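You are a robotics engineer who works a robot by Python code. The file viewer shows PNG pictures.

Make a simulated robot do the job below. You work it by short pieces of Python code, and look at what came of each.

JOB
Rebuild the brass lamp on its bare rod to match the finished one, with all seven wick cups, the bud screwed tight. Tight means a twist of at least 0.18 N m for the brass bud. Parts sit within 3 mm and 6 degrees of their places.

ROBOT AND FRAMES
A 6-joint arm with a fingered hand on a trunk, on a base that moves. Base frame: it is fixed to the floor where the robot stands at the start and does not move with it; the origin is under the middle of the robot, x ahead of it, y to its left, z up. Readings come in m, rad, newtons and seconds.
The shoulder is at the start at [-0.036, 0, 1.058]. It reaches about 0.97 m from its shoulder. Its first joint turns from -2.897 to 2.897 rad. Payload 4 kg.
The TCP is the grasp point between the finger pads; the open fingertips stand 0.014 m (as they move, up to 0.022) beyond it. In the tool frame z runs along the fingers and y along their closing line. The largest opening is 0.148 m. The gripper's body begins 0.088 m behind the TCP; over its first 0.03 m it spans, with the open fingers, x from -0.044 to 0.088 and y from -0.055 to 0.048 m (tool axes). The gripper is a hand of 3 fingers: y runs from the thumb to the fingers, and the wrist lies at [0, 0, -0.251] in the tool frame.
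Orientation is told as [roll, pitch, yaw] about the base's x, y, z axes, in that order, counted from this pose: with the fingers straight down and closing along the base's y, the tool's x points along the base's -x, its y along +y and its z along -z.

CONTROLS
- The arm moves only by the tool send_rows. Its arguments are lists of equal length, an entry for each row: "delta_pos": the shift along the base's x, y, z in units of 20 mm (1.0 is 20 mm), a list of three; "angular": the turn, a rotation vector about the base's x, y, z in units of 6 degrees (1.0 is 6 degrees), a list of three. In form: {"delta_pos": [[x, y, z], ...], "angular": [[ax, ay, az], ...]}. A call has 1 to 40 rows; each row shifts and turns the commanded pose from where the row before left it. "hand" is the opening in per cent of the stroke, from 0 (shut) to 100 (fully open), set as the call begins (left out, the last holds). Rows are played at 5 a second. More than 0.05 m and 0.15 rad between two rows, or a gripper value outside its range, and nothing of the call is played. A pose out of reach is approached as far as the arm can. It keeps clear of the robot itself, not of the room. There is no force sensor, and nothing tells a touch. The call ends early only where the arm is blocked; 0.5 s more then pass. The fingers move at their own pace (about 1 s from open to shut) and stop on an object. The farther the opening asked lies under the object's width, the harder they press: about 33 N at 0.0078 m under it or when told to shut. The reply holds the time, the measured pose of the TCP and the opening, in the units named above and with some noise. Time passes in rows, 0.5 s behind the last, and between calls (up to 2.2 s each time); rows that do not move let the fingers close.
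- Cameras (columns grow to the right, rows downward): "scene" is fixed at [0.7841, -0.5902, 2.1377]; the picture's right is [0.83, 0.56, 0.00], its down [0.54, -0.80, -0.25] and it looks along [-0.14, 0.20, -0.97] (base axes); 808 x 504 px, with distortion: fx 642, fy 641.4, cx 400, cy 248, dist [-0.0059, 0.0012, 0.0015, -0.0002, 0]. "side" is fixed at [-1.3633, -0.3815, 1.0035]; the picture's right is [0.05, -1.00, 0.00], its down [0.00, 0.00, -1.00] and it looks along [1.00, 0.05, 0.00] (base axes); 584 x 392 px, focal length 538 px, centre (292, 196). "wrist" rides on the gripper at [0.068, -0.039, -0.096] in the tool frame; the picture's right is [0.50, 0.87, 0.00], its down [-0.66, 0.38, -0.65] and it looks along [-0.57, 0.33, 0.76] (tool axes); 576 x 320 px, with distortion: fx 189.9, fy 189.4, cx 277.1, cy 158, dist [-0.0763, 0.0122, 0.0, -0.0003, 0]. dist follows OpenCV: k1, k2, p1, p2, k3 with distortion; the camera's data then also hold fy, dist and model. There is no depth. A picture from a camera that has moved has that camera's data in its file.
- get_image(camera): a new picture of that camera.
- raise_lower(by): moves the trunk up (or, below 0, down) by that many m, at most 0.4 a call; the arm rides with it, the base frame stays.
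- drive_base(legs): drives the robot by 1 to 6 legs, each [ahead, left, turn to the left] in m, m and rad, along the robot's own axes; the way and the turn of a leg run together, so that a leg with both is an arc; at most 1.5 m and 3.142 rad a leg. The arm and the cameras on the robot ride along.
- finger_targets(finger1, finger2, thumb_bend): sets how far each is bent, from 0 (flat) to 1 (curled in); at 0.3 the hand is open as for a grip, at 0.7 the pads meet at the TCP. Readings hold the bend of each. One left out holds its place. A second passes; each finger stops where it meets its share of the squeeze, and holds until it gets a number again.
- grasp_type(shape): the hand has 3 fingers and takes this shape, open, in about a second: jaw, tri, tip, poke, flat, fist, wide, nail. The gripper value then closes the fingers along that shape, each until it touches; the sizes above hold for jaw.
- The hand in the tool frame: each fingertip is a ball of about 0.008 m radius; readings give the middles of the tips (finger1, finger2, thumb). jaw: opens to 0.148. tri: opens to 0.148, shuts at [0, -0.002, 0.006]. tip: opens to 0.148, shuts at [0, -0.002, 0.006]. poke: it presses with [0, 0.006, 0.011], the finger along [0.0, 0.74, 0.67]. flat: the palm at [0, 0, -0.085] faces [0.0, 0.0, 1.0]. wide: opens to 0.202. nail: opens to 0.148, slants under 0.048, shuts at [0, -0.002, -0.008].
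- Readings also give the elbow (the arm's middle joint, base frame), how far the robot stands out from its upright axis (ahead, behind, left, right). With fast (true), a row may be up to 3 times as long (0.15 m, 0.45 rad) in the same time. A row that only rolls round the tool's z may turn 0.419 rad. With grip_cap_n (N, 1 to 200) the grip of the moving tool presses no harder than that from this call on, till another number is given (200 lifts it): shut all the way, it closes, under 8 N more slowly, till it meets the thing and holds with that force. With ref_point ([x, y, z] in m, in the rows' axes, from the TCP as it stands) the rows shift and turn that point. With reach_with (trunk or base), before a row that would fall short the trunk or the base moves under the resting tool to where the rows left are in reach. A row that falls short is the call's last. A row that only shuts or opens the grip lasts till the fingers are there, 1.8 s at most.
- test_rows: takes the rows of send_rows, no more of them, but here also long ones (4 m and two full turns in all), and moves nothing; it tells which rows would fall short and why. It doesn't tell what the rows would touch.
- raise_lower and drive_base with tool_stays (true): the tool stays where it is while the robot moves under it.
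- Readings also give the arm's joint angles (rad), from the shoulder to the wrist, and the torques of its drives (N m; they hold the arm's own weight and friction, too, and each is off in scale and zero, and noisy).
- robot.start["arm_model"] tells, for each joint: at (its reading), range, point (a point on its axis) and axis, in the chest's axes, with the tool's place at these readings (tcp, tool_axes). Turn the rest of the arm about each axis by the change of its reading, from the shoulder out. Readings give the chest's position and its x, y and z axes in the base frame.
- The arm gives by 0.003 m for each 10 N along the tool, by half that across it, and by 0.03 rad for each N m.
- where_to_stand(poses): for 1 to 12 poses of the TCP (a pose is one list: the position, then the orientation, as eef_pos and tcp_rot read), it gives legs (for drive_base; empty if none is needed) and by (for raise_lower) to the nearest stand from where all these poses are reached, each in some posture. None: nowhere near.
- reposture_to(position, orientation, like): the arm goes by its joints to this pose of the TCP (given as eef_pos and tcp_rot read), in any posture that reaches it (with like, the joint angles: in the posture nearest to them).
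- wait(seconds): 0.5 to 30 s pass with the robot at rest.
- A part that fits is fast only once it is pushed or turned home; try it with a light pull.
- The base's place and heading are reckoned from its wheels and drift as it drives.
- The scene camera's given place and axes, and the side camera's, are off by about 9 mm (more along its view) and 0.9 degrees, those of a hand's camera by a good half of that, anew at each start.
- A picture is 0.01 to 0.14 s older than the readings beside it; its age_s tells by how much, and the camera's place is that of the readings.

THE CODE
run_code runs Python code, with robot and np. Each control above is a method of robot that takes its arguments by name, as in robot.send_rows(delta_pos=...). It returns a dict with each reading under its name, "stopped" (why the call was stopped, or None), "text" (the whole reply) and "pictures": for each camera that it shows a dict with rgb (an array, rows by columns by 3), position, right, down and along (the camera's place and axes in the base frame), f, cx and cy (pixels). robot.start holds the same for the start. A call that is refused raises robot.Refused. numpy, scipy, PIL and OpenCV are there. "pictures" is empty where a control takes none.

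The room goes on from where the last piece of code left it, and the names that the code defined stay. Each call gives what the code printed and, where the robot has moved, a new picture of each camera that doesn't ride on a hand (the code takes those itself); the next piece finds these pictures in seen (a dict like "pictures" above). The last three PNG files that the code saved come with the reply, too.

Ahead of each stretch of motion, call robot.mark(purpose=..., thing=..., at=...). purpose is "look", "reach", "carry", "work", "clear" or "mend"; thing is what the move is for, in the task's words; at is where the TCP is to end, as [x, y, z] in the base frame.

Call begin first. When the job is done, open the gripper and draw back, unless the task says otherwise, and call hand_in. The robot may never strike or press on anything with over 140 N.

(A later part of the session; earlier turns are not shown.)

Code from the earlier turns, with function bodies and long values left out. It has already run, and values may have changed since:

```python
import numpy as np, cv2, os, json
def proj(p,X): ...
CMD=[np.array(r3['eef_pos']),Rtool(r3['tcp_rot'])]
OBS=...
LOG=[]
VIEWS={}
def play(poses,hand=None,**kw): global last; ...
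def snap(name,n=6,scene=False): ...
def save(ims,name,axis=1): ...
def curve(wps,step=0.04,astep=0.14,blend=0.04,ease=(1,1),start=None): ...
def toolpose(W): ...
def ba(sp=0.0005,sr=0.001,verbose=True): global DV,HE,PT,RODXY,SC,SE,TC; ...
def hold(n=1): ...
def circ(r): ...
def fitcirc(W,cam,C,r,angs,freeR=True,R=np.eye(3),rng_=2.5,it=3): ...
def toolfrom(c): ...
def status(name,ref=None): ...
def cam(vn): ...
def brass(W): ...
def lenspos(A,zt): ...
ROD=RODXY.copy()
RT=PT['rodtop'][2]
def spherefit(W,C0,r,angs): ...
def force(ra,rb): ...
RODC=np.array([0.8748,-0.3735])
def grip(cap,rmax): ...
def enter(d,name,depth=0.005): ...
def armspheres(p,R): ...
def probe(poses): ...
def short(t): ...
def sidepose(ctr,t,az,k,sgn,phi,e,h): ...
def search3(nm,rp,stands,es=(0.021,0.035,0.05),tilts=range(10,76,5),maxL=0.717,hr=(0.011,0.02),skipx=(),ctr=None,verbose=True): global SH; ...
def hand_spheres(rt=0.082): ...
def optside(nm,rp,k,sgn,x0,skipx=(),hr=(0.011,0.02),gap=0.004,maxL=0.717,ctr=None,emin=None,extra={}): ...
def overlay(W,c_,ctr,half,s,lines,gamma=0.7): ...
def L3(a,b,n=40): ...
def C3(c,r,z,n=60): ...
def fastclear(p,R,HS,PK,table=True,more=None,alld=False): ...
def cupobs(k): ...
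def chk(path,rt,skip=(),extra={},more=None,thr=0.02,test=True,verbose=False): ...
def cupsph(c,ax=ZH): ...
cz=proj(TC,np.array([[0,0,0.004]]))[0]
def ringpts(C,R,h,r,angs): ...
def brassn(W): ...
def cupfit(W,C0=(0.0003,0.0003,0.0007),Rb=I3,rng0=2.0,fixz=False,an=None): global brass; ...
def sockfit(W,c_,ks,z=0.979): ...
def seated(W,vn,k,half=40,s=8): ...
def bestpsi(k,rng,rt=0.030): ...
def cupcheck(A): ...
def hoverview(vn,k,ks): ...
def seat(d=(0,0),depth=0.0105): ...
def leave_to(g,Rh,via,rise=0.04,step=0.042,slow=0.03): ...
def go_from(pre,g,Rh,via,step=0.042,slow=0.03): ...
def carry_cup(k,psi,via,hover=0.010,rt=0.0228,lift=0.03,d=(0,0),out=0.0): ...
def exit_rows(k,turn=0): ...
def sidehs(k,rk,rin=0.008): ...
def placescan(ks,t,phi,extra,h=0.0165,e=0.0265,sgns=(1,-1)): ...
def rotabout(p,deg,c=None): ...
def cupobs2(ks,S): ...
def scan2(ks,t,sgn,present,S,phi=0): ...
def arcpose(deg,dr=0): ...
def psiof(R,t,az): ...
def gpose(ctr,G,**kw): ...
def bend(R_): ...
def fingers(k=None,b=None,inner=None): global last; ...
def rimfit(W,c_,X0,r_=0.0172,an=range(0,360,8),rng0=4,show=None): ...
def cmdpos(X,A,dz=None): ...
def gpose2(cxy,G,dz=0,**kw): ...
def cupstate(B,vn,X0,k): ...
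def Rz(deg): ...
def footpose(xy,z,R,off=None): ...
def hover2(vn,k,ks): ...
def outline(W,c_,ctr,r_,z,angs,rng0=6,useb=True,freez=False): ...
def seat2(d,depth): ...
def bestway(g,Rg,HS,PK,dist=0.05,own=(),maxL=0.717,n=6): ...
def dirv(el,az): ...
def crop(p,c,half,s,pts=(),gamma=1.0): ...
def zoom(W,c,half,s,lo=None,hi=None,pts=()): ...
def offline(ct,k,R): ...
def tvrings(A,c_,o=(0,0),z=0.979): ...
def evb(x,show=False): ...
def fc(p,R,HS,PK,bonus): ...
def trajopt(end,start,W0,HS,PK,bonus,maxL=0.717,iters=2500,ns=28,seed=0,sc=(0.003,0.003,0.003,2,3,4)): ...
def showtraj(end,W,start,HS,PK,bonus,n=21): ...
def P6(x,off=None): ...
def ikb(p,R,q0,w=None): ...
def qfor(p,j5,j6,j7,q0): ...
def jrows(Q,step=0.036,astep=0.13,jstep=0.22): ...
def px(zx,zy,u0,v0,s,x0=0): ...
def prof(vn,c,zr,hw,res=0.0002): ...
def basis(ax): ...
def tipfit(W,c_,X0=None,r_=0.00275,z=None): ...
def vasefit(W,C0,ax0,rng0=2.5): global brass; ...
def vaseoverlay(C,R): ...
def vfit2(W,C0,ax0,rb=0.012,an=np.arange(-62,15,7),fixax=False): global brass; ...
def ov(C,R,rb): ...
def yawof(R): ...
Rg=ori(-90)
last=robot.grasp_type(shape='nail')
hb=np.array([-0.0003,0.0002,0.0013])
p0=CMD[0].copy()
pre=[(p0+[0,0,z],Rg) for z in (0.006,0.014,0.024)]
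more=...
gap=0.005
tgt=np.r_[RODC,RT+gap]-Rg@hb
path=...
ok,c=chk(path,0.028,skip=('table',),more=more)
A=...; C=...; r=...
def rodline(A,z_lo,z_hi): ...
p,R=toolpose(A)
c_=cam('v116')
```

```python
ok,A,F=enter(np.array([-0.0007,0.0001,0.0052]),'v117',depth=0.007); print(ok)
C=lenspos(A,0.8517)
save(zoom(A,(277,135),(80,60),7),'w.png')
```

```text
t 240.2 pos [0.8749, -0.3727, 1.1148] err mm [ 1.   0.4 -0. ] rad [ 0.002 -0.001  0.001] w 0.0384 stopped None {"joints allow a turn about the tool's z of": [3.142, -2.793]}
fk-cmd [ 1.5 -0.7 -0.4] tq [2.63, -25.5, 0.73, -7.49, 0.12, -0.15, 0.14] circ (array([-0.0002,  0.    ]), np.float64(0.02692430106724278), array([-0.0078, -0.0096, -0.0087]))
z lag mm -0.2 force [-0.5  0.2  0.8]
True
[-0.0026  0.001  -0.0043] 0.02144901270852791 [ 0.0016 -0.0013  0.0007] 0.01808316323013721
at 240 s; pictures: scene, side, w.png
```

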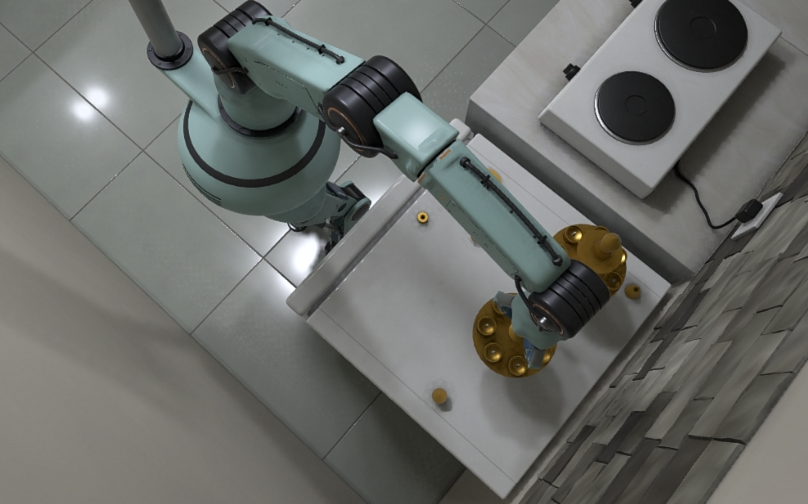

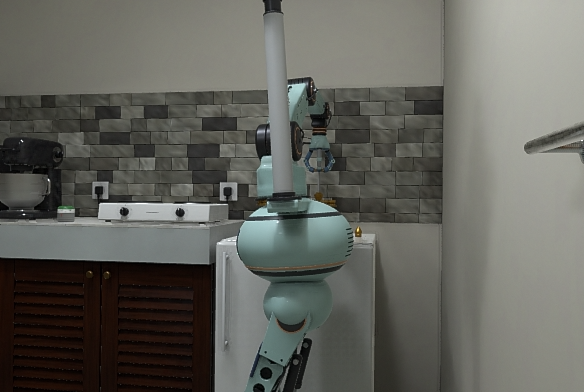

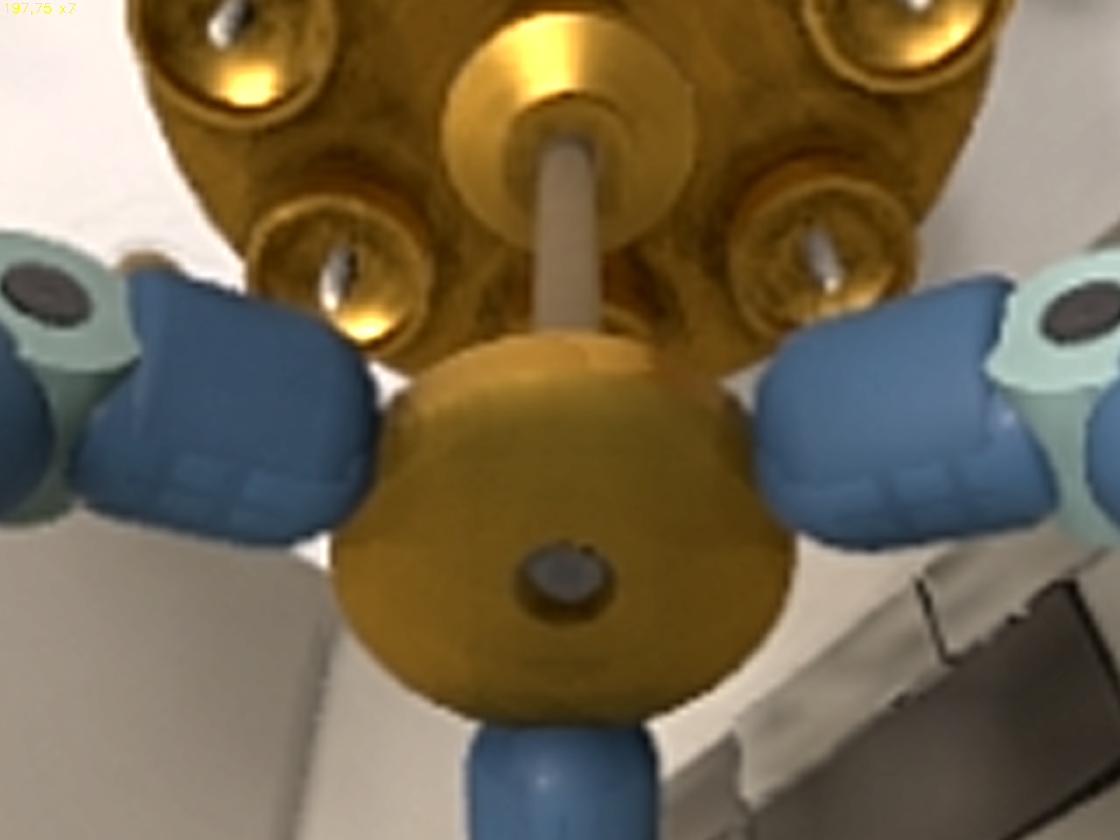

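```python
r0=last; p0=CMD[0].copy()
r=play([(np.r_[p0[:2],z],Rg) for z in (1.108,1.094,1.076,1.058,1.046,1.041)]); print(force(r0,r),circ(r))
A=snap('v118',6); print(toolpose(A)[0]); save(zoom(A,(277,165),(100,90),5),'w.png')
for i,(p,R,rr) in enumerate(LOG[25:48],25):
    print(i,np.round(p,4),round(yawof(R),1),rr['width'],np.round(circ(rr)[1],4),circ(rr)[2],rr['t'])
print([(vn,np.round(W['cmd'][0],4).tolist()) for vn,W in VIEWS.items() if 'cmd' in W and vn[0]=='v' and vn[1:].isdigit() and 26<=int(vn[1:])<=40])
```

```text
t 241.7 pos [0.8743, -0.3729, 1.0395] err mm [ 0.4  0.2 -1.5] rad [ 0.002 -0.001  0.001] w 0.0384 stopped None {"joints allow a turn about the tool's z of": [3.142, -2.793]}
[ 0.8 -0.6 -1.1] (array([-0.0005,  0.0005]), np.float64(0.026268763171597834), array([-0.0088, -0.0081, -0.009 ]))
[ 0.8757 -0.3714  1.0395]
25 [ 0.875 -0.373  1.044] -90.0 0.038 0.0267 [-0.0091 -0.0084 -0.0079] 52.3
26 [ 0.7263 -0.3428  0.869 ] -65.0 0.0589 0.037 [0.0066 0.0049 0.0065] 55.5
27 [ 0.7232 -0.345   0.8698] -65.0 0.0377 0.0269 [0.0052 0.0062 0.0058] 56.4
28 [ 0.8748 -0.3742  1.1512] -90.0 0.0002 0.0063 [0.0058 0.0061 0.0058] 59.5
29 [ 0.7234 -0.3429  0.868 ] -65.0 0.0624 0.039 [0.0063 0.0054 0.0057] 62.6
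30 [ 0.7234 -0.3429  0.868 ] -65.0 0.0342 0.023 [0.0054 0.0047 0.0046] 64.3
31 [ 0.7234 -0.3429  0.868 ] -65.0 0.034 0.023 [0.0054 0.0047 0.0046] 65.0
32 [ 0.8743 -0.3726  1.1477] -90.0 0.0341 0.023 [0.0054 0.0047 0.0046] 68.1
33 [ 0.8752 -0.3723  1.1317] -90.0 0.0345 0.0228 [0.006  0.0049 0.0041] 69.4
34 [ 0.8739 -0.373   1.1412] -90.0 0.0346 0.0234 [0.006  0.0049 0.0041] 70.2
35 [ 0.8735 -0.3727  1.1335] -90.0 0.0346 0.0234 [0.006  0.0049 0.0041] 71.2
36 [ 0.8735 -0.3727  1.044 ] -90.0 0.0345 0.023 [0.006  0.0049 0.0053] 73.0
37 [ 0.8735 -0.3727  1.044 ] -90.0 0.0593 0.0372 [0.0053 0.0062 0.0059] 74.3
38 [ 0.7652 -0.0946  0.8805] -90.0 0.0592 0.0377 [0.0047 0.0059 0.0059] 77.7
39 [ 0.7652 -0.0946  0.8805] -90.0 0.0255 0.016 [0.0024 0.0033 0.0029] 79.6
40 [ 0.8734 -0.3743  1.144 ] -90.0 0.0246 0.0154 [0.0041 0.0033 0.0024] 83.7
41 [ 0.873  -0.3745  1.1353] -90.0 0.0246 0.0154 [0.0041 0.0033 0.0024] 84.7
42 [ 0.873  -0.3745  1.046 ] -90.0 0.0245 0.0154 [0.0041 0.0024 0.0024] 86.5
43 [ 0.873  -0.3745  1.046 ] -90.0 0.0597 0.0377 [0.006  0.0059 0.0045] 87.9
44 [ 0.6279 -0.4768  0.8745] -66.3 0.0497 0.0322 [0.0064 0.0062 0.0059] 90.7
45 [ 0.6279 -0.4768  0.8745] -66.3 0.0205 0.0169 [0.0045 0.0046 0.0054] 92.4
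46 [ 0.6279 -0.4768  0.8945] -66.3 0.021 0.0167 [0.0054 0.0046 0.0045] 93.4
47 [ 0.8745 -0.3731  1.1499] -90.0 0.0209 0.0163 [0.0054 0.005  0.0045] 97.5
[('v26', [0.875, -0.373, 1.044]), ('v27', [0.7263, -0.3428, 0.869]), ('v28', [0.7232, -0.345, 0.8698]), ('v29', [0.8748, -0.3742, 1.1512]), ('v30', [0.7234, -0.3429, 0.868]), ('v31', [0.7234, -0.3429, 0.868]), ('v32', [0.8743, -0.3726, 1.1477]), ('v33', [0.8752, -0.3723, 1.1317]), ('v34', [0.8739, -0.373, 1.1412]), ('v35', [0.8735, -0.3727, 1.1335]), ('v36', [0.8735, -0.3727, 1.044]), ('v37', [0.8735, -0.3727, 1.044]), ('v38', [0.7652, -0.0946, 0.8805]), ('v39', [0.7652, -0.0946, 0.8805]), ('v40', [0.8734, -0.3743, 1.144])]
at 242 s; pictures: scene, side, w.png
```

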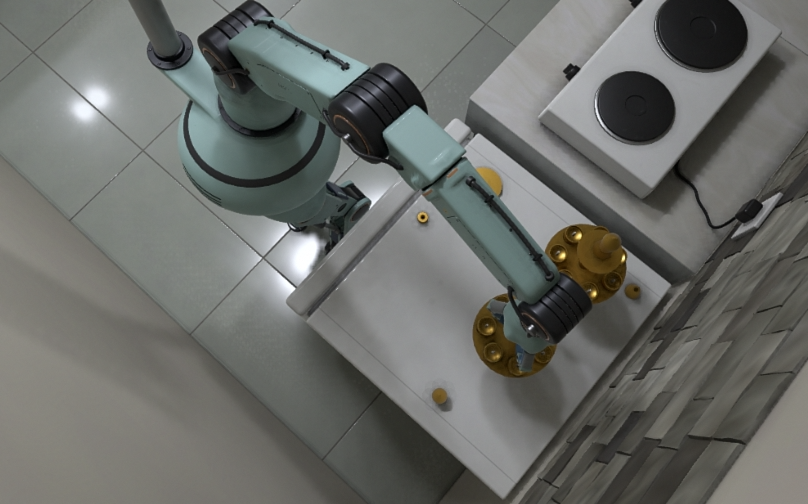

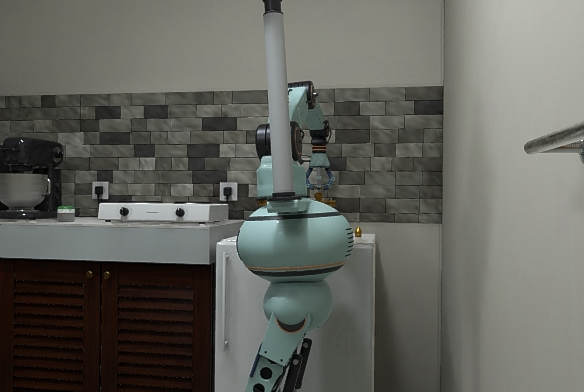

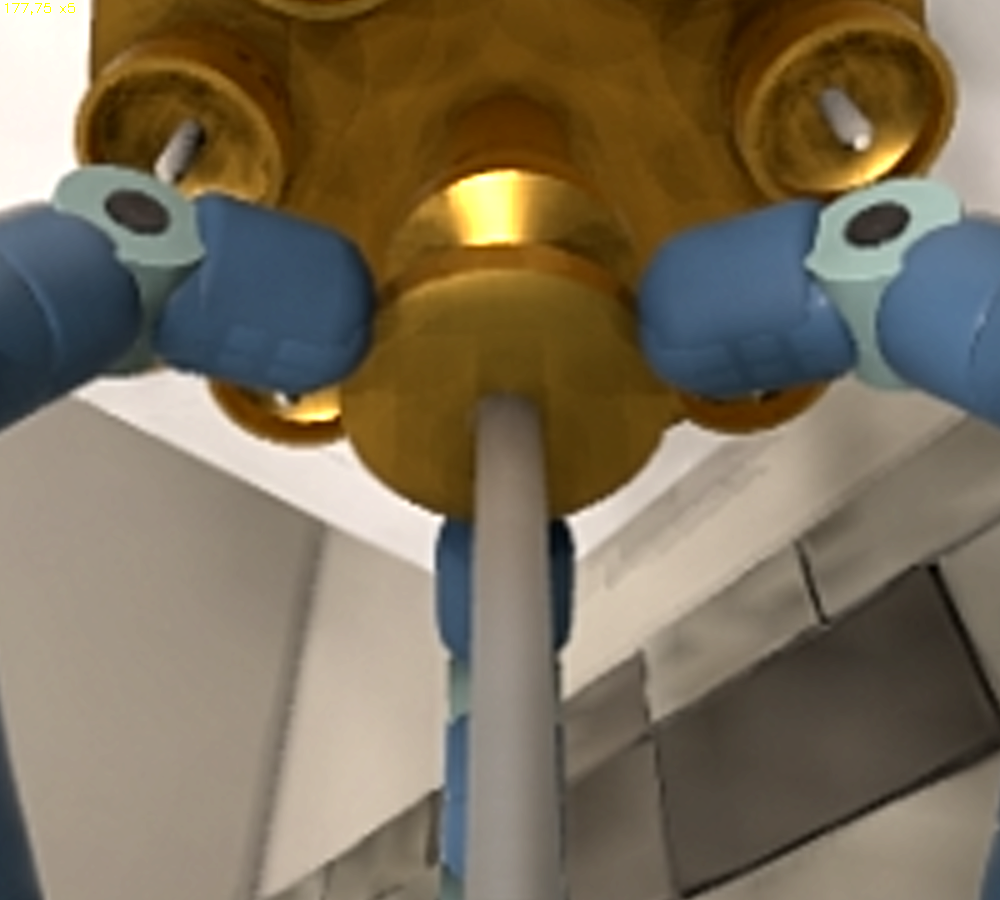

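```python
OBS['lensA']=(ROD.copy(),0.021,1.029,1.039)
BE=np.array([0.7159,-0.2181]); g=np.r_[BE-np.array([0.0013,0.0012]),0.8735]
path=leave_to(g,Rg,[(np.r_[0.815,-0.358,1.085],Rg),(np.r_[0.735,-0.26,1.01],Rg)],rise=0.04,slow=0.02)
ok,c=chk(path,0.028,skip=('table','bead','lensA'),verbose=True)
ok2,c2=chk(path[:4],0.082,skip=('table','bead'),test=False)
ok3,c3=chk(path[:7],0.055,skip=('table','bead'),test=False)
if ok and min(c,c2,c3)>0.005:
    robot.mark(purpose='clear',thing='upper flat disc',at=[float(x) for x in CMD[0]])
    last=robot.grasp_type(shape='tri'); print(last['fingertips'])
    A0=snap('v119',4)
    robot.mark(purpose='reach',thing='bead',at=[float(g[0]),float(g[1]),0.8655])
    r=play(path,hand=27,grip_cap_n=200); print(circ(r))
    A=snap('v120',6); zt=toolpose(A)[0][2]; print(toolpose(A)[0])
    C,r_,e,E=spherefit(A,np.array([0,0,zt-0.8597]),0.013,list(range(0,360,10))); print(C,r_,e)
    save([zoom(A0,(277,125),(60,60),6),zoom(A,(277,130),(60,60),6,pts=E)],'w.png')
```

```text
0 [ 0.874 -0.373  1.049] [ 1.61  0.91  0.97  0.07  1.27 -0.23] vase 0.0078
1 [ 0.873 -0.373  1.07 ] [ 1.62  0.89  0.94  0.07  1.31 -0.23] rod 0.0135
2 [ 0.838 -0.363  1.083] [ 1.62  0.76  1.16  0.08  1.23 -0.24] rod 0.0151
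3 [ 0.804 -0.343  1.073] [ 1.59  0.66  1.37  0.08  1.12 -0.22] rod 0.0327
4 [ 0.78  -0.315  1.052] [ 1.55  0.6   1.52  0.08  1.02 -0.19] s4w 0.0436
5 [ 0.758 -0.288  1.031] [ 1.5   0.57  1.65  0.09  0.92 -0.15] s4 0.0468
6 [ 0.738 -0.262  1.005] [ 1.45  0.56  1.75  0.1   0.82 -0.11] s4 0.0578
7 [ 0.726 -0.243  0.971] [ 1.41  0.59  1.82  0.11  0.73 -0.08] s4 0.0666
8 [ 0.718 -0.226  0.934] [ 1.37  0.64  1.86  0.12  0.63 -0.06] table 0.0708
9 [ 0.716 -0.223  0.914] [ 1.36  0.68  1.87  0.13  0.59 -0.06] table 0.0506
10 [ 0.715 -0.219  0.894] [ 1.35  0.72  1.87  0.14  0.54 -0.06] table 0.0305
11 [ 0.715 -0.219  0.885] [ 1.35  0.73  1.87  0.14  0.53 -0.06] table 0.0215
12 [ 0.715 -0.219  0.878] [ 1.35  0.75  1.87  0.14  0.51 -0.07] table 0.0145
13 [ 0.715 -0.219  0.874] [ 1.35  0.76  1.87  0.14  0.51 -0.07] table 0.0105
rows 14 clear {'rod': (7.3, 2), 'vase': (2.9, 0)} L 0.6771 j7 [-0.24 -0.06] j6min 0.51 dq 0.22
every row is in reach
rows 4 clear {'rod': (9.5, 0)} L 0.6771 j7 [-0.24 -0.22] j6min 1.12 dq 0.22
rows 7 clear {'rod': (9.5, 0)} L 0.6771 j7 [-0.24 -0.11] j6min 0.82 dq 0.22
at 242 s; pictures: scene, side
```

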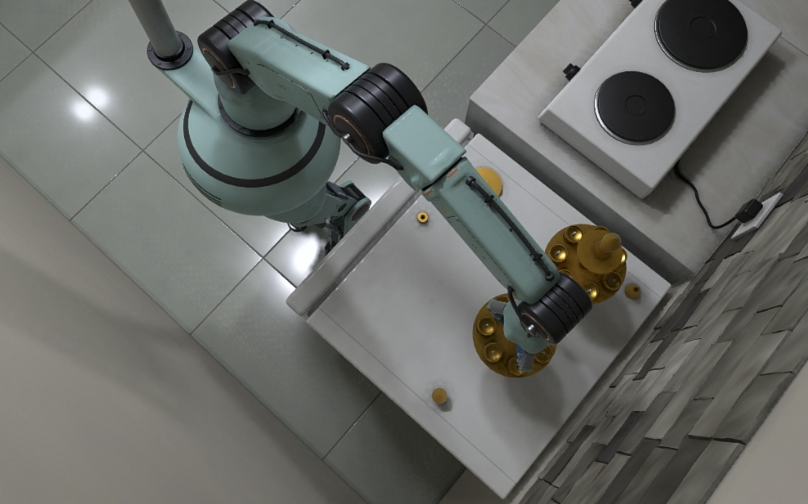

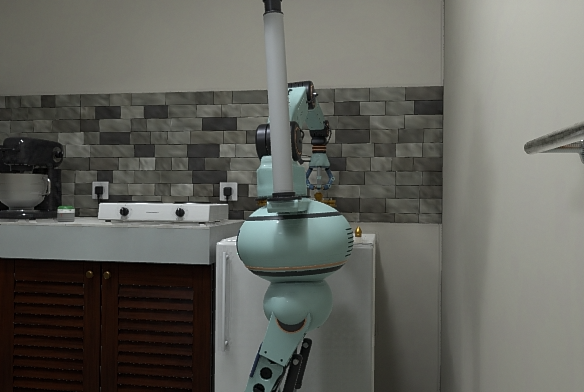

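```python
robot.mark(purpose='clear',thing='upper flat disc',at=[float(x) for x in CMD[0]])
last=robot.grasp_type(shape='tri'); print(last['fingertips'])
A0=snap('v119',4)
robot.mark(purpose='reach',thing='bead',at=[float(g[0]),float(g[1]),0.8655])
r=play(path,hand=27,grip_cap_n=200); print(circ(r))
A=snap('v120',6); zt=toolpose(A)[0][2]; print(toolpose(A)[0])
C,r_,e,E=spherefit(A,np.array([0,0,zt-0.8597]),0.013,list(range(0,360,10))); print(C,r_,e)
save([zoom(A0,(277,125),(60,60),6),zoom(A,(277,130),(60,60),6,pts=E)],'w.png')
```

```text
[[0.0698, 0.0403, 0.007], [-0.0659, 0.038, 0.0062], [0.0003, -0.0796, 0.0061]]
t 245.9 pos [0.716, -0.2194, 0.8728] err mm [ 1.4 -0.1 -0.7] rad [ 0.002 -0.001  0.001] w 0.0388 stopped None {"joints allow a turn about the tool's z of": [2.967, -2.967]}
(array([-0.0006,  0.0007]), np.float64(0.0271740189688628), array([0.0054, 0.0064, 0.0065]))
[ 0.7168 -0.2185  0.8727]
[-0.0004 -0.0008  0.013 ] 0.013332087145926586 0.16321154361688148
at 246 s; pictures: scene, side, w.png
```

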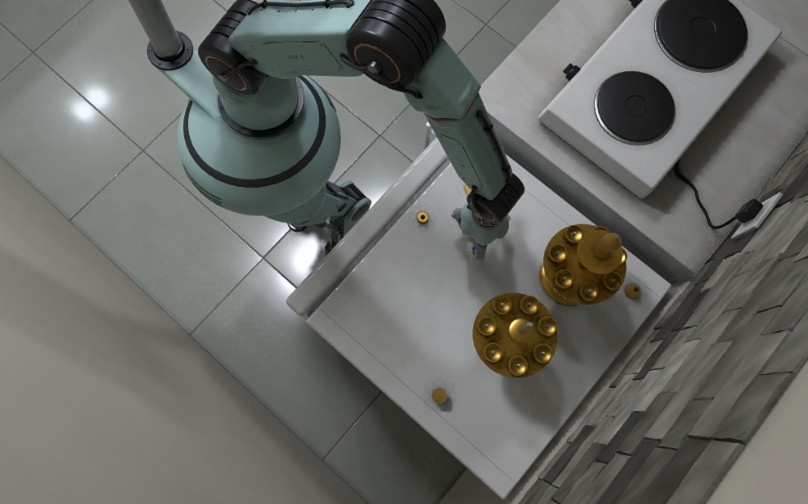

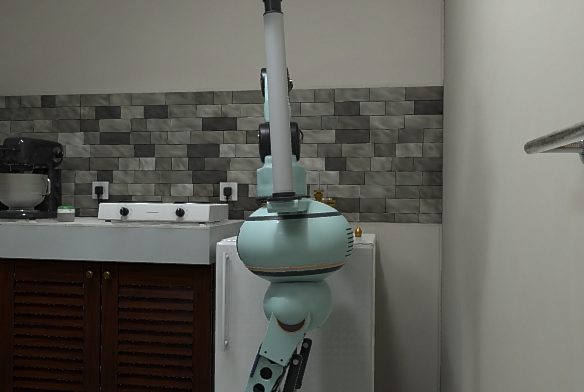

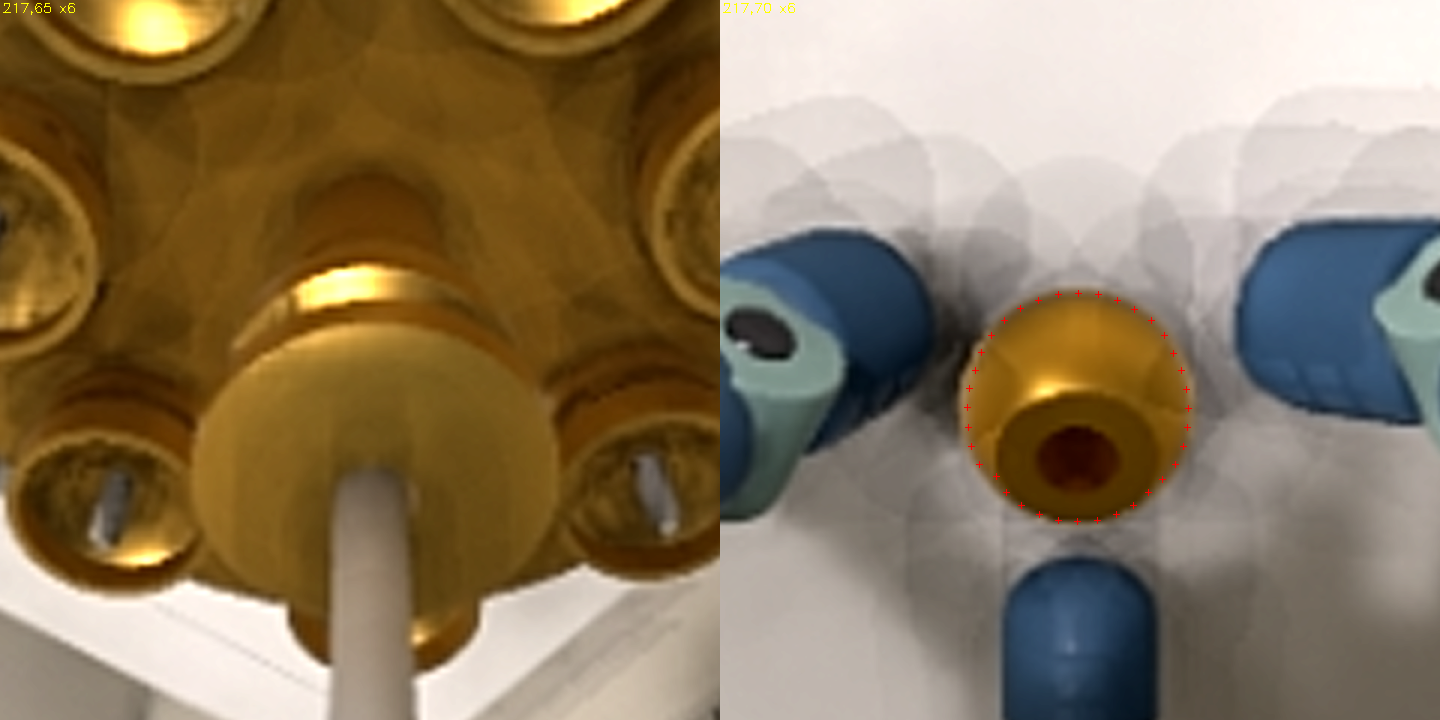

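```python
d=CMD[1]@np.r_[C[:2]-np.array([-0.0002,-0.0002]),0]; p1=CMD[0]+d
r0=last
r=play([(np.r_[p1[:2],z],Rg) for z in (0.868,0.8655)]); print(force(r0,r))
ok=grip(8,0.0215); print(ok)
A=snap('v121',6); zt=toolpose(A)[0][2]; print(toolpose(A)[0])
C,r_,e,E=spherefit(A,np.array([0,0,0.0053]),0.013,list(range(0,360,10))); print(C,r_,e)
Ct,rt_,e,Et=fitcirc(A,TC,[0,0,-0.0054],0.0085,list(range(0,360,10)),True); print(Ct,rt_,e)
save(zoom(A,(277,140),(45,45),10,pts=np.r_[E,Et]),'w.png')
```

```text
t 246.6 pos [0.7152, -0.2186, 0.865] err mm [ 1.2  0.9 -0.5] rad [ 0.002 -0.003  0.001] w 0.0389 stopped None {"joints allow a turn about the tool's z of": [2.967, -2.967]}
[-0.2  0.1  1.3]
t 248.1 pos [0.716, -0.2182, 0.8652] err mm [ 2.   1.3 -0.3] rad [ 0.002 -0.001  0.001] w 0.0246 stopped None {"joints allow a turn about the tool's z of": [2.967, -2.967]}
grip [-0.0005  0.0001] 0.02 [0.0055 0.0055 0.0046]
True
[ 0.7159 -0.2172  0.8642]
[-0.0007  0.0007  0.0046] 0.013365665151072011 0.23341799021348378
[-0.0009  0.0007 -0.0054] 0.009313456252780523 0.11423217160404318
at 248 s; pictures: scene, side, w.png
```

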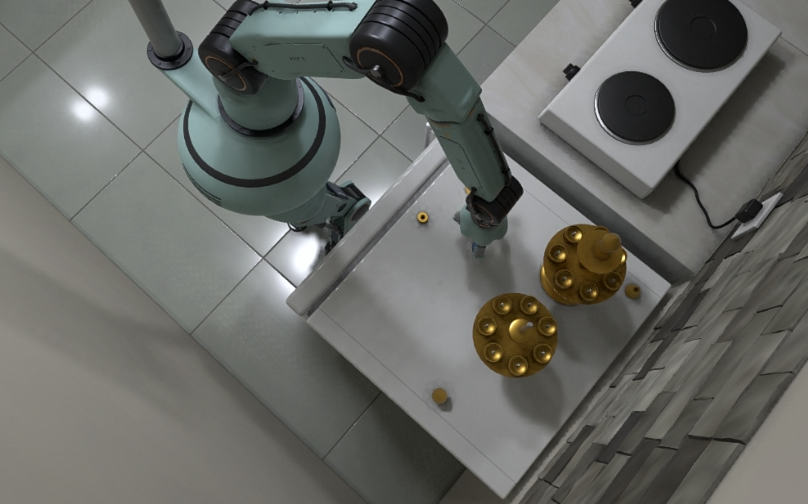

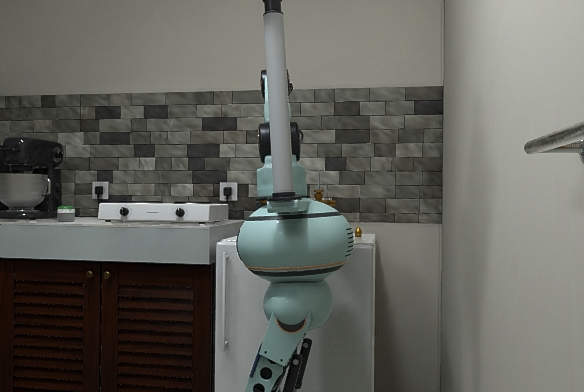

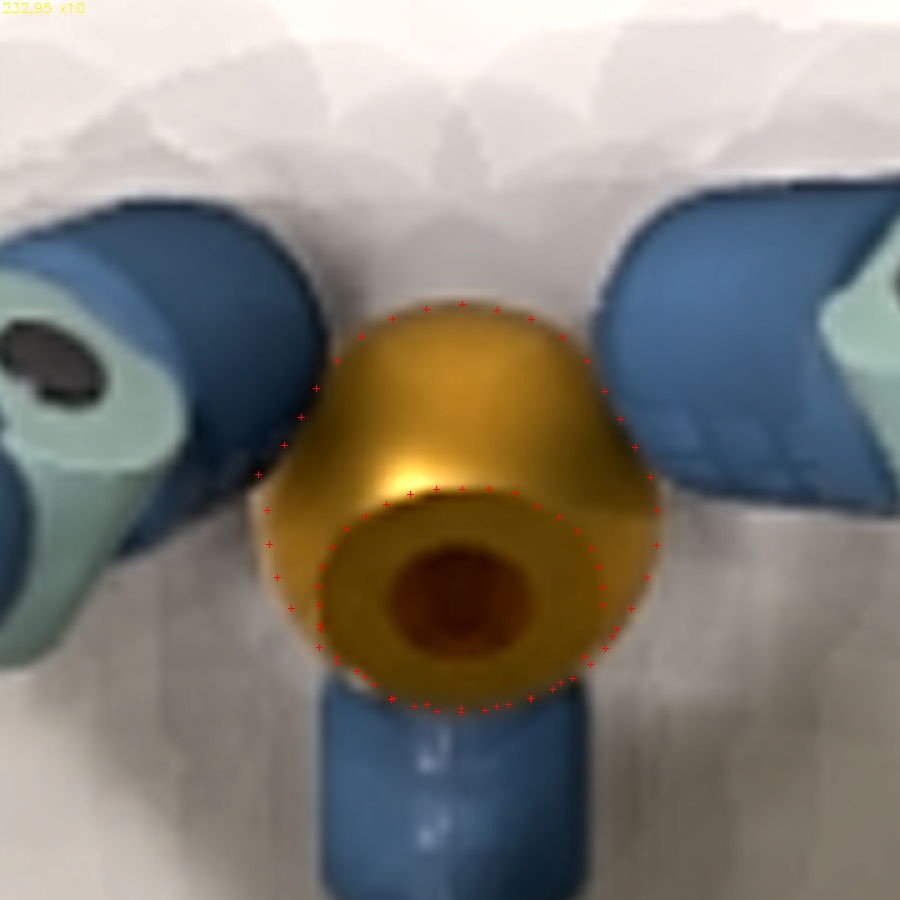

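```python
OBS.pop('bead',None)
hb=np.array([-0.0004,0.0004,0.0158]); RODC=np.array([0.8741,-0.3733])
gap=0.006; tgt=np.r_[RODC,RT+gap]-Rg@hb; p0=CMD[0].copy()
pre=[(p0+[0,0,z],Rg) for z in (0.006,0.018)]
path=pre+curve([(p0+[0,0,0.07],Rg),(np.r_[0.755,-0.27,1.06],Rg),(np.r_[0.83,-0.34,tgt[2]+0.018],Rg),(tgt+[0,0,0.015],Rg)],step=0.036,blend=[0.03,0.05,0.04],start=pre[-1],ease=(0,0))+[(tgt+[0,0,z],Rg) for z in (0.007,0.002,0)]
more=np.array([[0,0,0.004,0.0133]])
ok,c=chk(path,0.021,skip=('table',),more=more)
robot.mark(purpose='carry',thing='bead',at=[float(tgt[0]),float(tgt[1]),1.056])
if ok and c>0.003:
    r=play(path); A=status('v122')
    C,r_,e,E=spherefit(A,np.array([0,0,0.0053]),0.013,list(range(0,360,10))); print(C,r_,e)
    Ct,rt_,e,Et=fitcirc(A,TC,[0,0,-0.0054],0.0093,list(range(0,360,10)),True); print(Ct,rt_,e)
    print(np.round(rodline(A,0.04,0.075)*1e3,1).T)
    c_=cam('v122'); x,E2=outline(A,c_,ROD,0.021,1.035,range(0,360,10),useb=False,rng0=3); p,R=toolpose(A); print(p,R[:,2],'h',p+R@hb)
    save(zoom(A,(277,115),(60,65),7,pts=np.r_[E2,Et]),'w.png')
```

```text
rows 16 clear {'rod': (4.7, 15)} L 0.7027 j7 [-0.22 -0.05] j6min 0.5 dq 0.26
every row is in reach
t 251.7 pos [0.8755, -0.3725, 1.141] err mm [ 1.8  0.4 -1.5] rad [ 0.002 -0.001  0.001] w 0.0238 stopped None {"joints allow a turn about the tool's z of": [3.142, -2.793]}
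fk-cmd [ 2.2 -0.2 -1.2] tq [2.06, -26.42, 0.93, -6.92, 0.13, -0.15, 0.18] circ (array([-0.0005,  0.0005]), np.float64(0.019868626428049912), array([0.0055, 0.0055, 0.0062]))
[-0.0008  0.0008  0.0045] 0.013493351070219777 0.2801994236166314
[-0.001   0.0009 -0.0054] 0.009478716400914392 0.17135603117759274
[[40.  43.2 46.4 49.5 52.7 55.9 59.1 62.3 65.5 68.6 71.8 75. ]
 [-0.6 -0.6 -0.6 -0.6 -0.8 -0.8 -0.8 -0.6 -0.6 -0.5 -0.6 -0.6]
 [ 8.2  8.2  8.6  8.6  8.6  8.6  9.   8.6  8.2  8.4  8.2  8.2]]
ctr off [ 0.8 -0.7  0. ] res 0.09
[ 0.8765 -0.3719  1.1398] [ 0.0001  0.0034 -1.    ] h [ 0.8769 -0.3722  1.124 ]
at 252 s; pictures: scene, side, w.png
```

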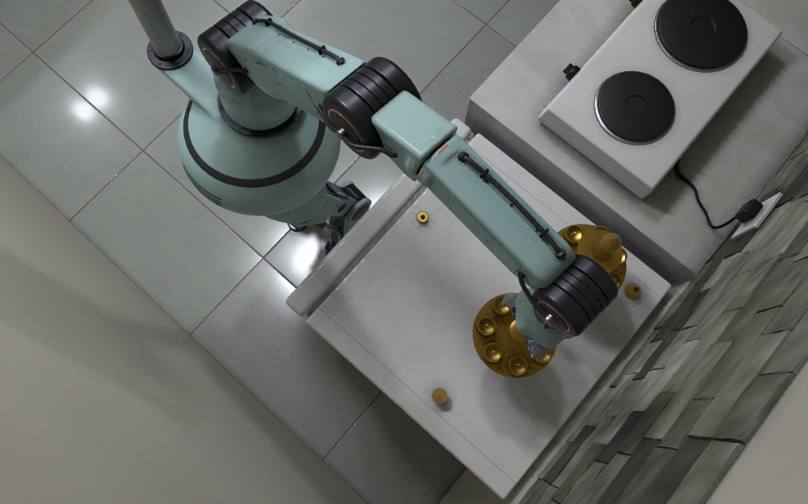

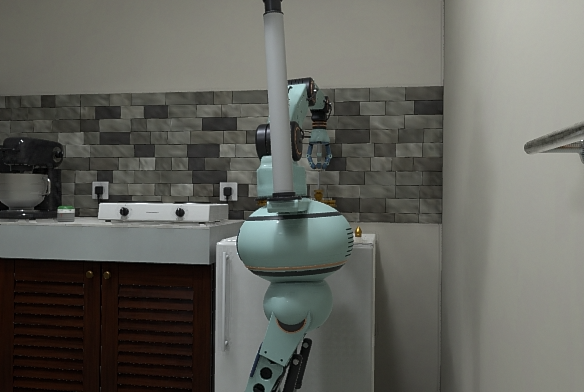

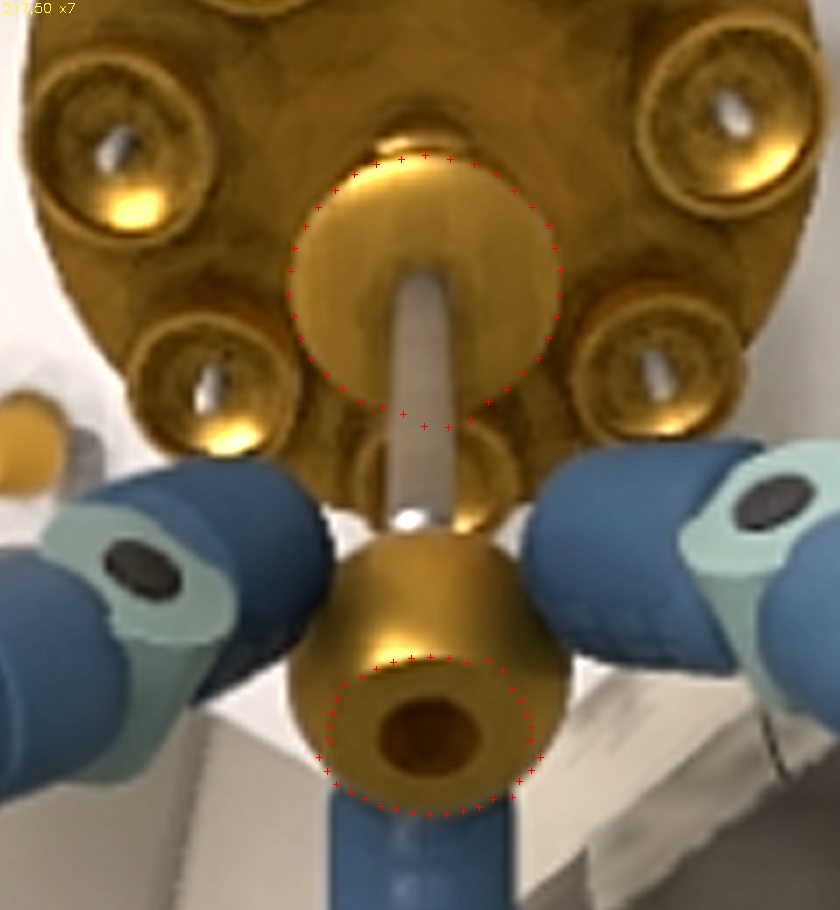

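```python
ok,A,F=enter(np.array([-0.0005,-0.0006,0.005]),'v123',depth=0.006); print(ok)
Ct2,rt_,e,Et=fitcirc(A,TC,[0,0,-0.0054],0.0093,list(range(0,360,10)),True); print(Ct2,rt_,e)
if ok and np.linalg.norm(Ct2-Ct)<0.0012:
    r0=last; p0=CMD[0].copy()
    r=play([(np.r_[p0[:2],z],Rg) for z in (1.125,1.114,1.098,1.080,1.066,1.060,1.0575)]); print(force(r0,r),circ(r))
    A=snap('v124',6); print(toolpose(A)[0])
    Ct2,rt_,e,Et=fitcirc(A,TC,[0,0,-0.0054],0.0093,list(range(0,360,10)),True); print(Ct2,rt_,e)
save(zoom(A,(277,135),(60,65),7),'w.png')
```

```text
t 252.6 pos [0.8749, -0.3739, 1.1318] err mm [ 1.7 -0.4  0.3] rad [ 0.002 -0.001  0.001] w 0.0241 stopped None {"joints allow a turn about the tool's z of": [3.142, -2.793]}
fk-cmd [ 1.5 -0.2 -0.6] tq [2.12, -26.29, 0.53, -7.32, 0.09, -0.13, 0.15] circ (array([-0.    ,  0.0012]), np.float64(0.019121027376534303), array([0.0055, 0.0063, 0.0056]))
z lag mm -0.1 force [-0.   0.1 -0.3]
True
[-0.0012  0.0017 -0.0054] 0.00933627903458128 0.20030733198997744
t 254.5 pos [0.8741, -0.3727, 1.0575] err mm [0.9 0.8 0. ] rad [ 0.002 -0.001  0.001] w 0.0241 stopped None {"joints allow a turn about the tool's z of": [3.142, -2.793]}
[ 0.4 -0.2  1. ] (array([-0.    ,  0.0012]), np.float64(0.019121027376534303), array([0.0055, 0.0063, 0.0056]))
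[ 0.8739 -0.3716  1.057 ]
[-0.0015  0.0018 -0.0054] 0.00915545033264174 0.16414966211078347
at 254 s; pictures: scene, side, w.png
```

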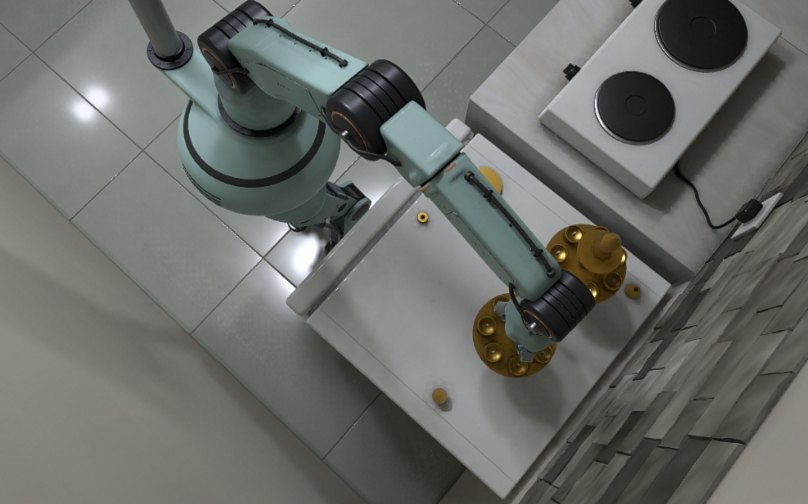

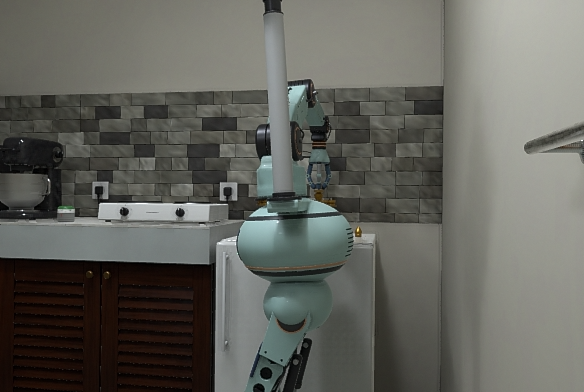

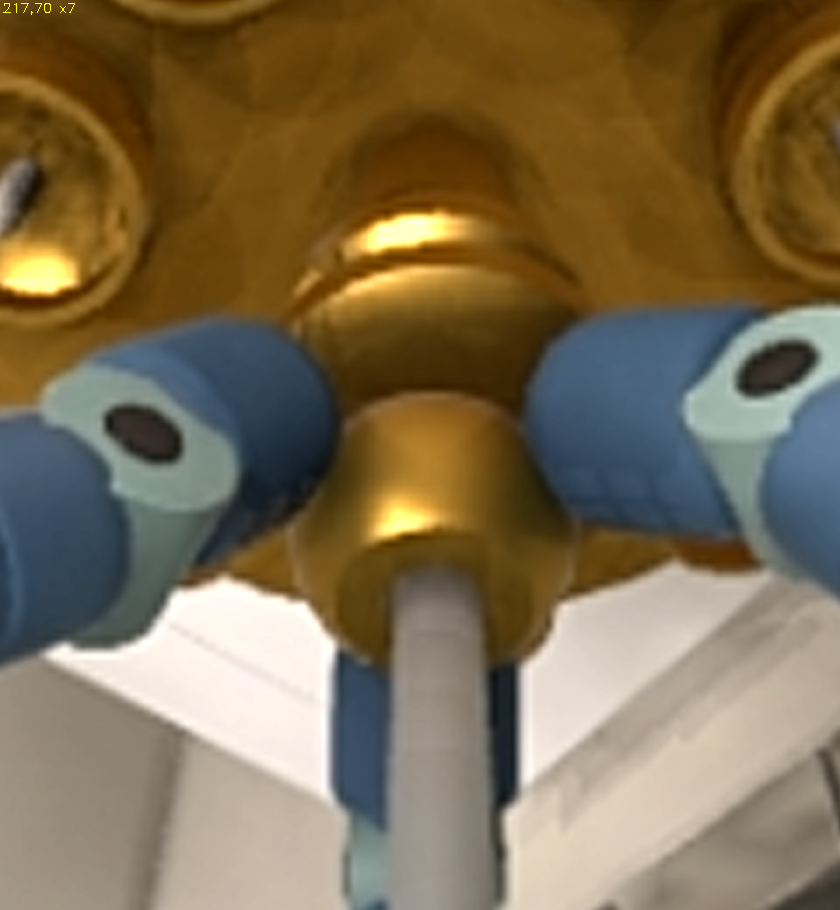

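```python
SD=np.array([0.6673,-0.1149])
ims=[]
for v in ('v112','v120','v121','v118'):
    c_=cam(v); q_=proj(c_,np.r_[SD,0.858])[0]; print(v,q_)
    if 0<q_[0]<576 and -30<q_[1]<320: ims.append(zoom(VIEWS[v],q_,(55,45),6,pts=np.r_[proj(c_,C3(SD,0.038,0.853,24)),proj(c_,C3(SD,0.01,0.8695,12))]))
save(ims,'w.png')
OBS['bead']=(ROD.copy(),0.0133,1.039,1.061)
g=np.r_[SD-np.array([0.0013,0.0012]),0.882]
path=leave_to(g,Rg,[(np.r_[0.815,-0.358,1.10],Rg),(np.r_[0.70,-0.19,1.0],Rg)],rise=0.04,slow=0.02)
ok,c=chk(path,0.029,skip=('table','sdisch','bead'),verbose=True)
```

```text
v112 [39.7766 56.387 ]
v120 [ 302.0027 -118.5503]
v121 [ 305.1265 -125.0645]
v118 [ -4635.1056 -35113.3069]
0 [ 0.873 -0.374  1.066] [ 1.62  0.9   0.95  0.07  1.3  -0.23] lensA 0.0135
1 [ 0.872 -0.373  1.086] [ 1.62  0.88  0.91  0.07  1.35 -0.23] rod 0.0146
2 [ 0.836 -0.363  1.099] [ 1.62  0.74  1.14  0.08  1.26 -0.24] rod 0.016
3 [ 0.804 -0.34   1.089] [ 1.59  0.64  1.35  0.08  1.15 -0.22] rod 0.0326
4 [ 0.782 -0.309  1.071] [ 1.54  0.58  1.5   0.08  1.06 -0.18] rod 0.0544
5 [ 0.76  -0.278  1.053] [ 1.49  0.54  1.62  0.09  0.97 -0.13] s4 0.0632
6 [ 0.739 -0.247  1.034] [ 1.43  0.51  1.73  0.09  0.89 -0.08] s4 0.0782
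7 [ 0.718 -0.216  1.016] [ 1.36  0.49  1.82  0.1   0.81 -0.02] mtray 0.1
8 [ 0.699 -0.186  0.994] [1.29 0.49 1.9  0.1  0.74 0.04] mtray 0.1134
9 [ 0.685 -0.157  0.967] [1.22 0.52 1.94 0.11 0.66 0.09] sdisc 0.0969
10 [ 0.672 -0.129  0.939] [1.15 0.56 1.98 0.12 0.58 0.15] sdisc 0.0689
11 [ 0.669 -0.122  0.921] [1.14 0.59 1.98 0.13 0.54 0.16] sdisc 0.0502
12 [ 0.666 -0.116  0.902] [1.12 0.63 1.99 0.14 0.5  0.17] sdisc 0.0315
13 [ 0.666 -0.116  0.893] [1.12 0.65 1.98 0.14 0.48 0.16] sdisc 0.0225
14 [ 0.666 -0.116  0.886] [1.12 0.67 1.98 0.14 0.46 0.16] sdisc 0.0155
15 [ 0.666 -0.116  0.882] [1.12 0.68 1.98 0.15 0.46 0.16] sdisc 0.0115
rows 16 clear {'rod': (8.3, 2), 'sdisc': (11.5, 15), 'vase': (17.9, 0), 'lensA': (7.9, 0)} L 0.6805 j7 [-0.24  0.17] j6min 0.46 dq 0.23
every row is in reach
at 254 s; pictures: scene, side, w.png
```

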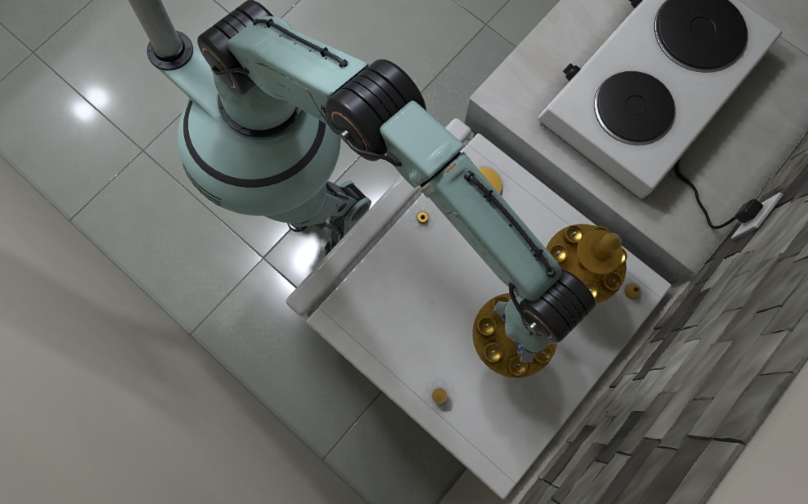

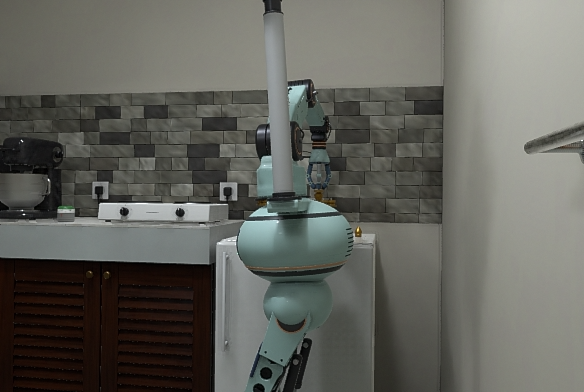

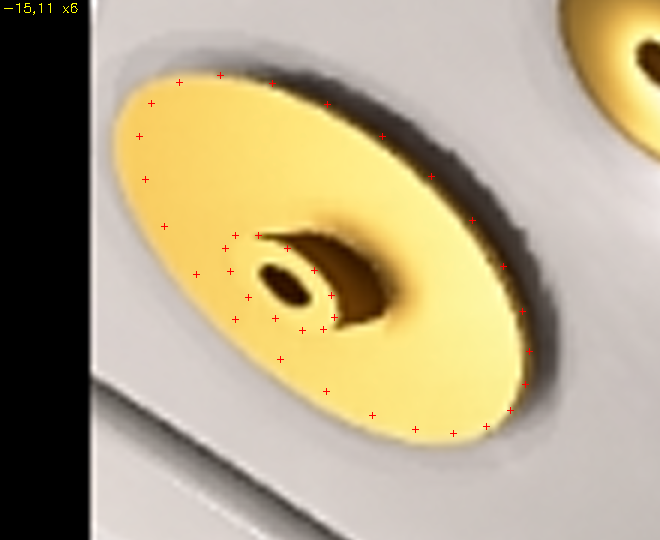

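```python
robot.mark(purpose='clear',thing='bead',at=[float(x) for x in CMD[0]])
r=play(hold(),hand=29,grip_cap_n=200); print(circ(r))
A0=snap('v125',4)
g=np.r_[SD-np.array([0.0013,0.0012]),0.886]
path=leave_to(g,Rg,[(np.r_[0.815,-0.360,1.10],Rg),(np.r_[0.70,-0.19,1.0],Rg)],rise=0.04,slow=0.02)
robot.mark(purpose='reach',thing='small plate',at=[float(g[0]),float(g[1]),0.872])
r=play(path); print(circ(r))
A=snap('v126',6); zt=toolpose(A)[0][2]; print(toolpose(A)[0])
Ct,rt_,e,Et=fitcirc(A,TC,[0,0,zt-0.8695],0.01,list(range(0,360,10)),True); print(Ct,rt_,e)
Cp,rp_,e,Ep=fitcirc(brass(A),TC,[0,0,zt-0.857],0.039,list(range(0,360,10)),True,rng_=4); print(Cp,rp_,e)
save([zoom(A0,(277,135),(50,65),6),zoom(A,(277,125),(75,65),6,pts=np.r_[Et,Ep])],'w.png')
```

```text
t 255.5 pos [0.8741, -0.3727, 1.0576] err mm [0.9 0.8 0.1] rad [ 0.002 -0.001  0.001] w 0.0435 stopped None {"joints allow a turn about the tool's z of": [3.142, -2.793]}
(array([-0.0003,  0.0005]), np.float64(0.029056523653730515), array([0.0055, 0.0065, 0.005 ]))
t 258.9 pos [0.6651, -0.1155, 0.886] err mm [-0.9  0.6  0. ] rad [ 0.002 -0.001  0.001] w 0.0426 stopped None {"joints allow a turn about the tool's z of": [2.793, -3.142]}
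(array([-0.0005, -0.0007]), np.float64(0.02981501607681928), array([0.0055, 0.0055, 0.0065]))
[ 0.667  -0.1136  0.8851]
[-0.0012  0.0006  0.0156] 0.01012515470954166 0.26222423096877984
[-0.001   0.0008  0.0281] 0.03872580828570434 0.14025775756459566
at 259 s; pictures: scene, side, w.png
```

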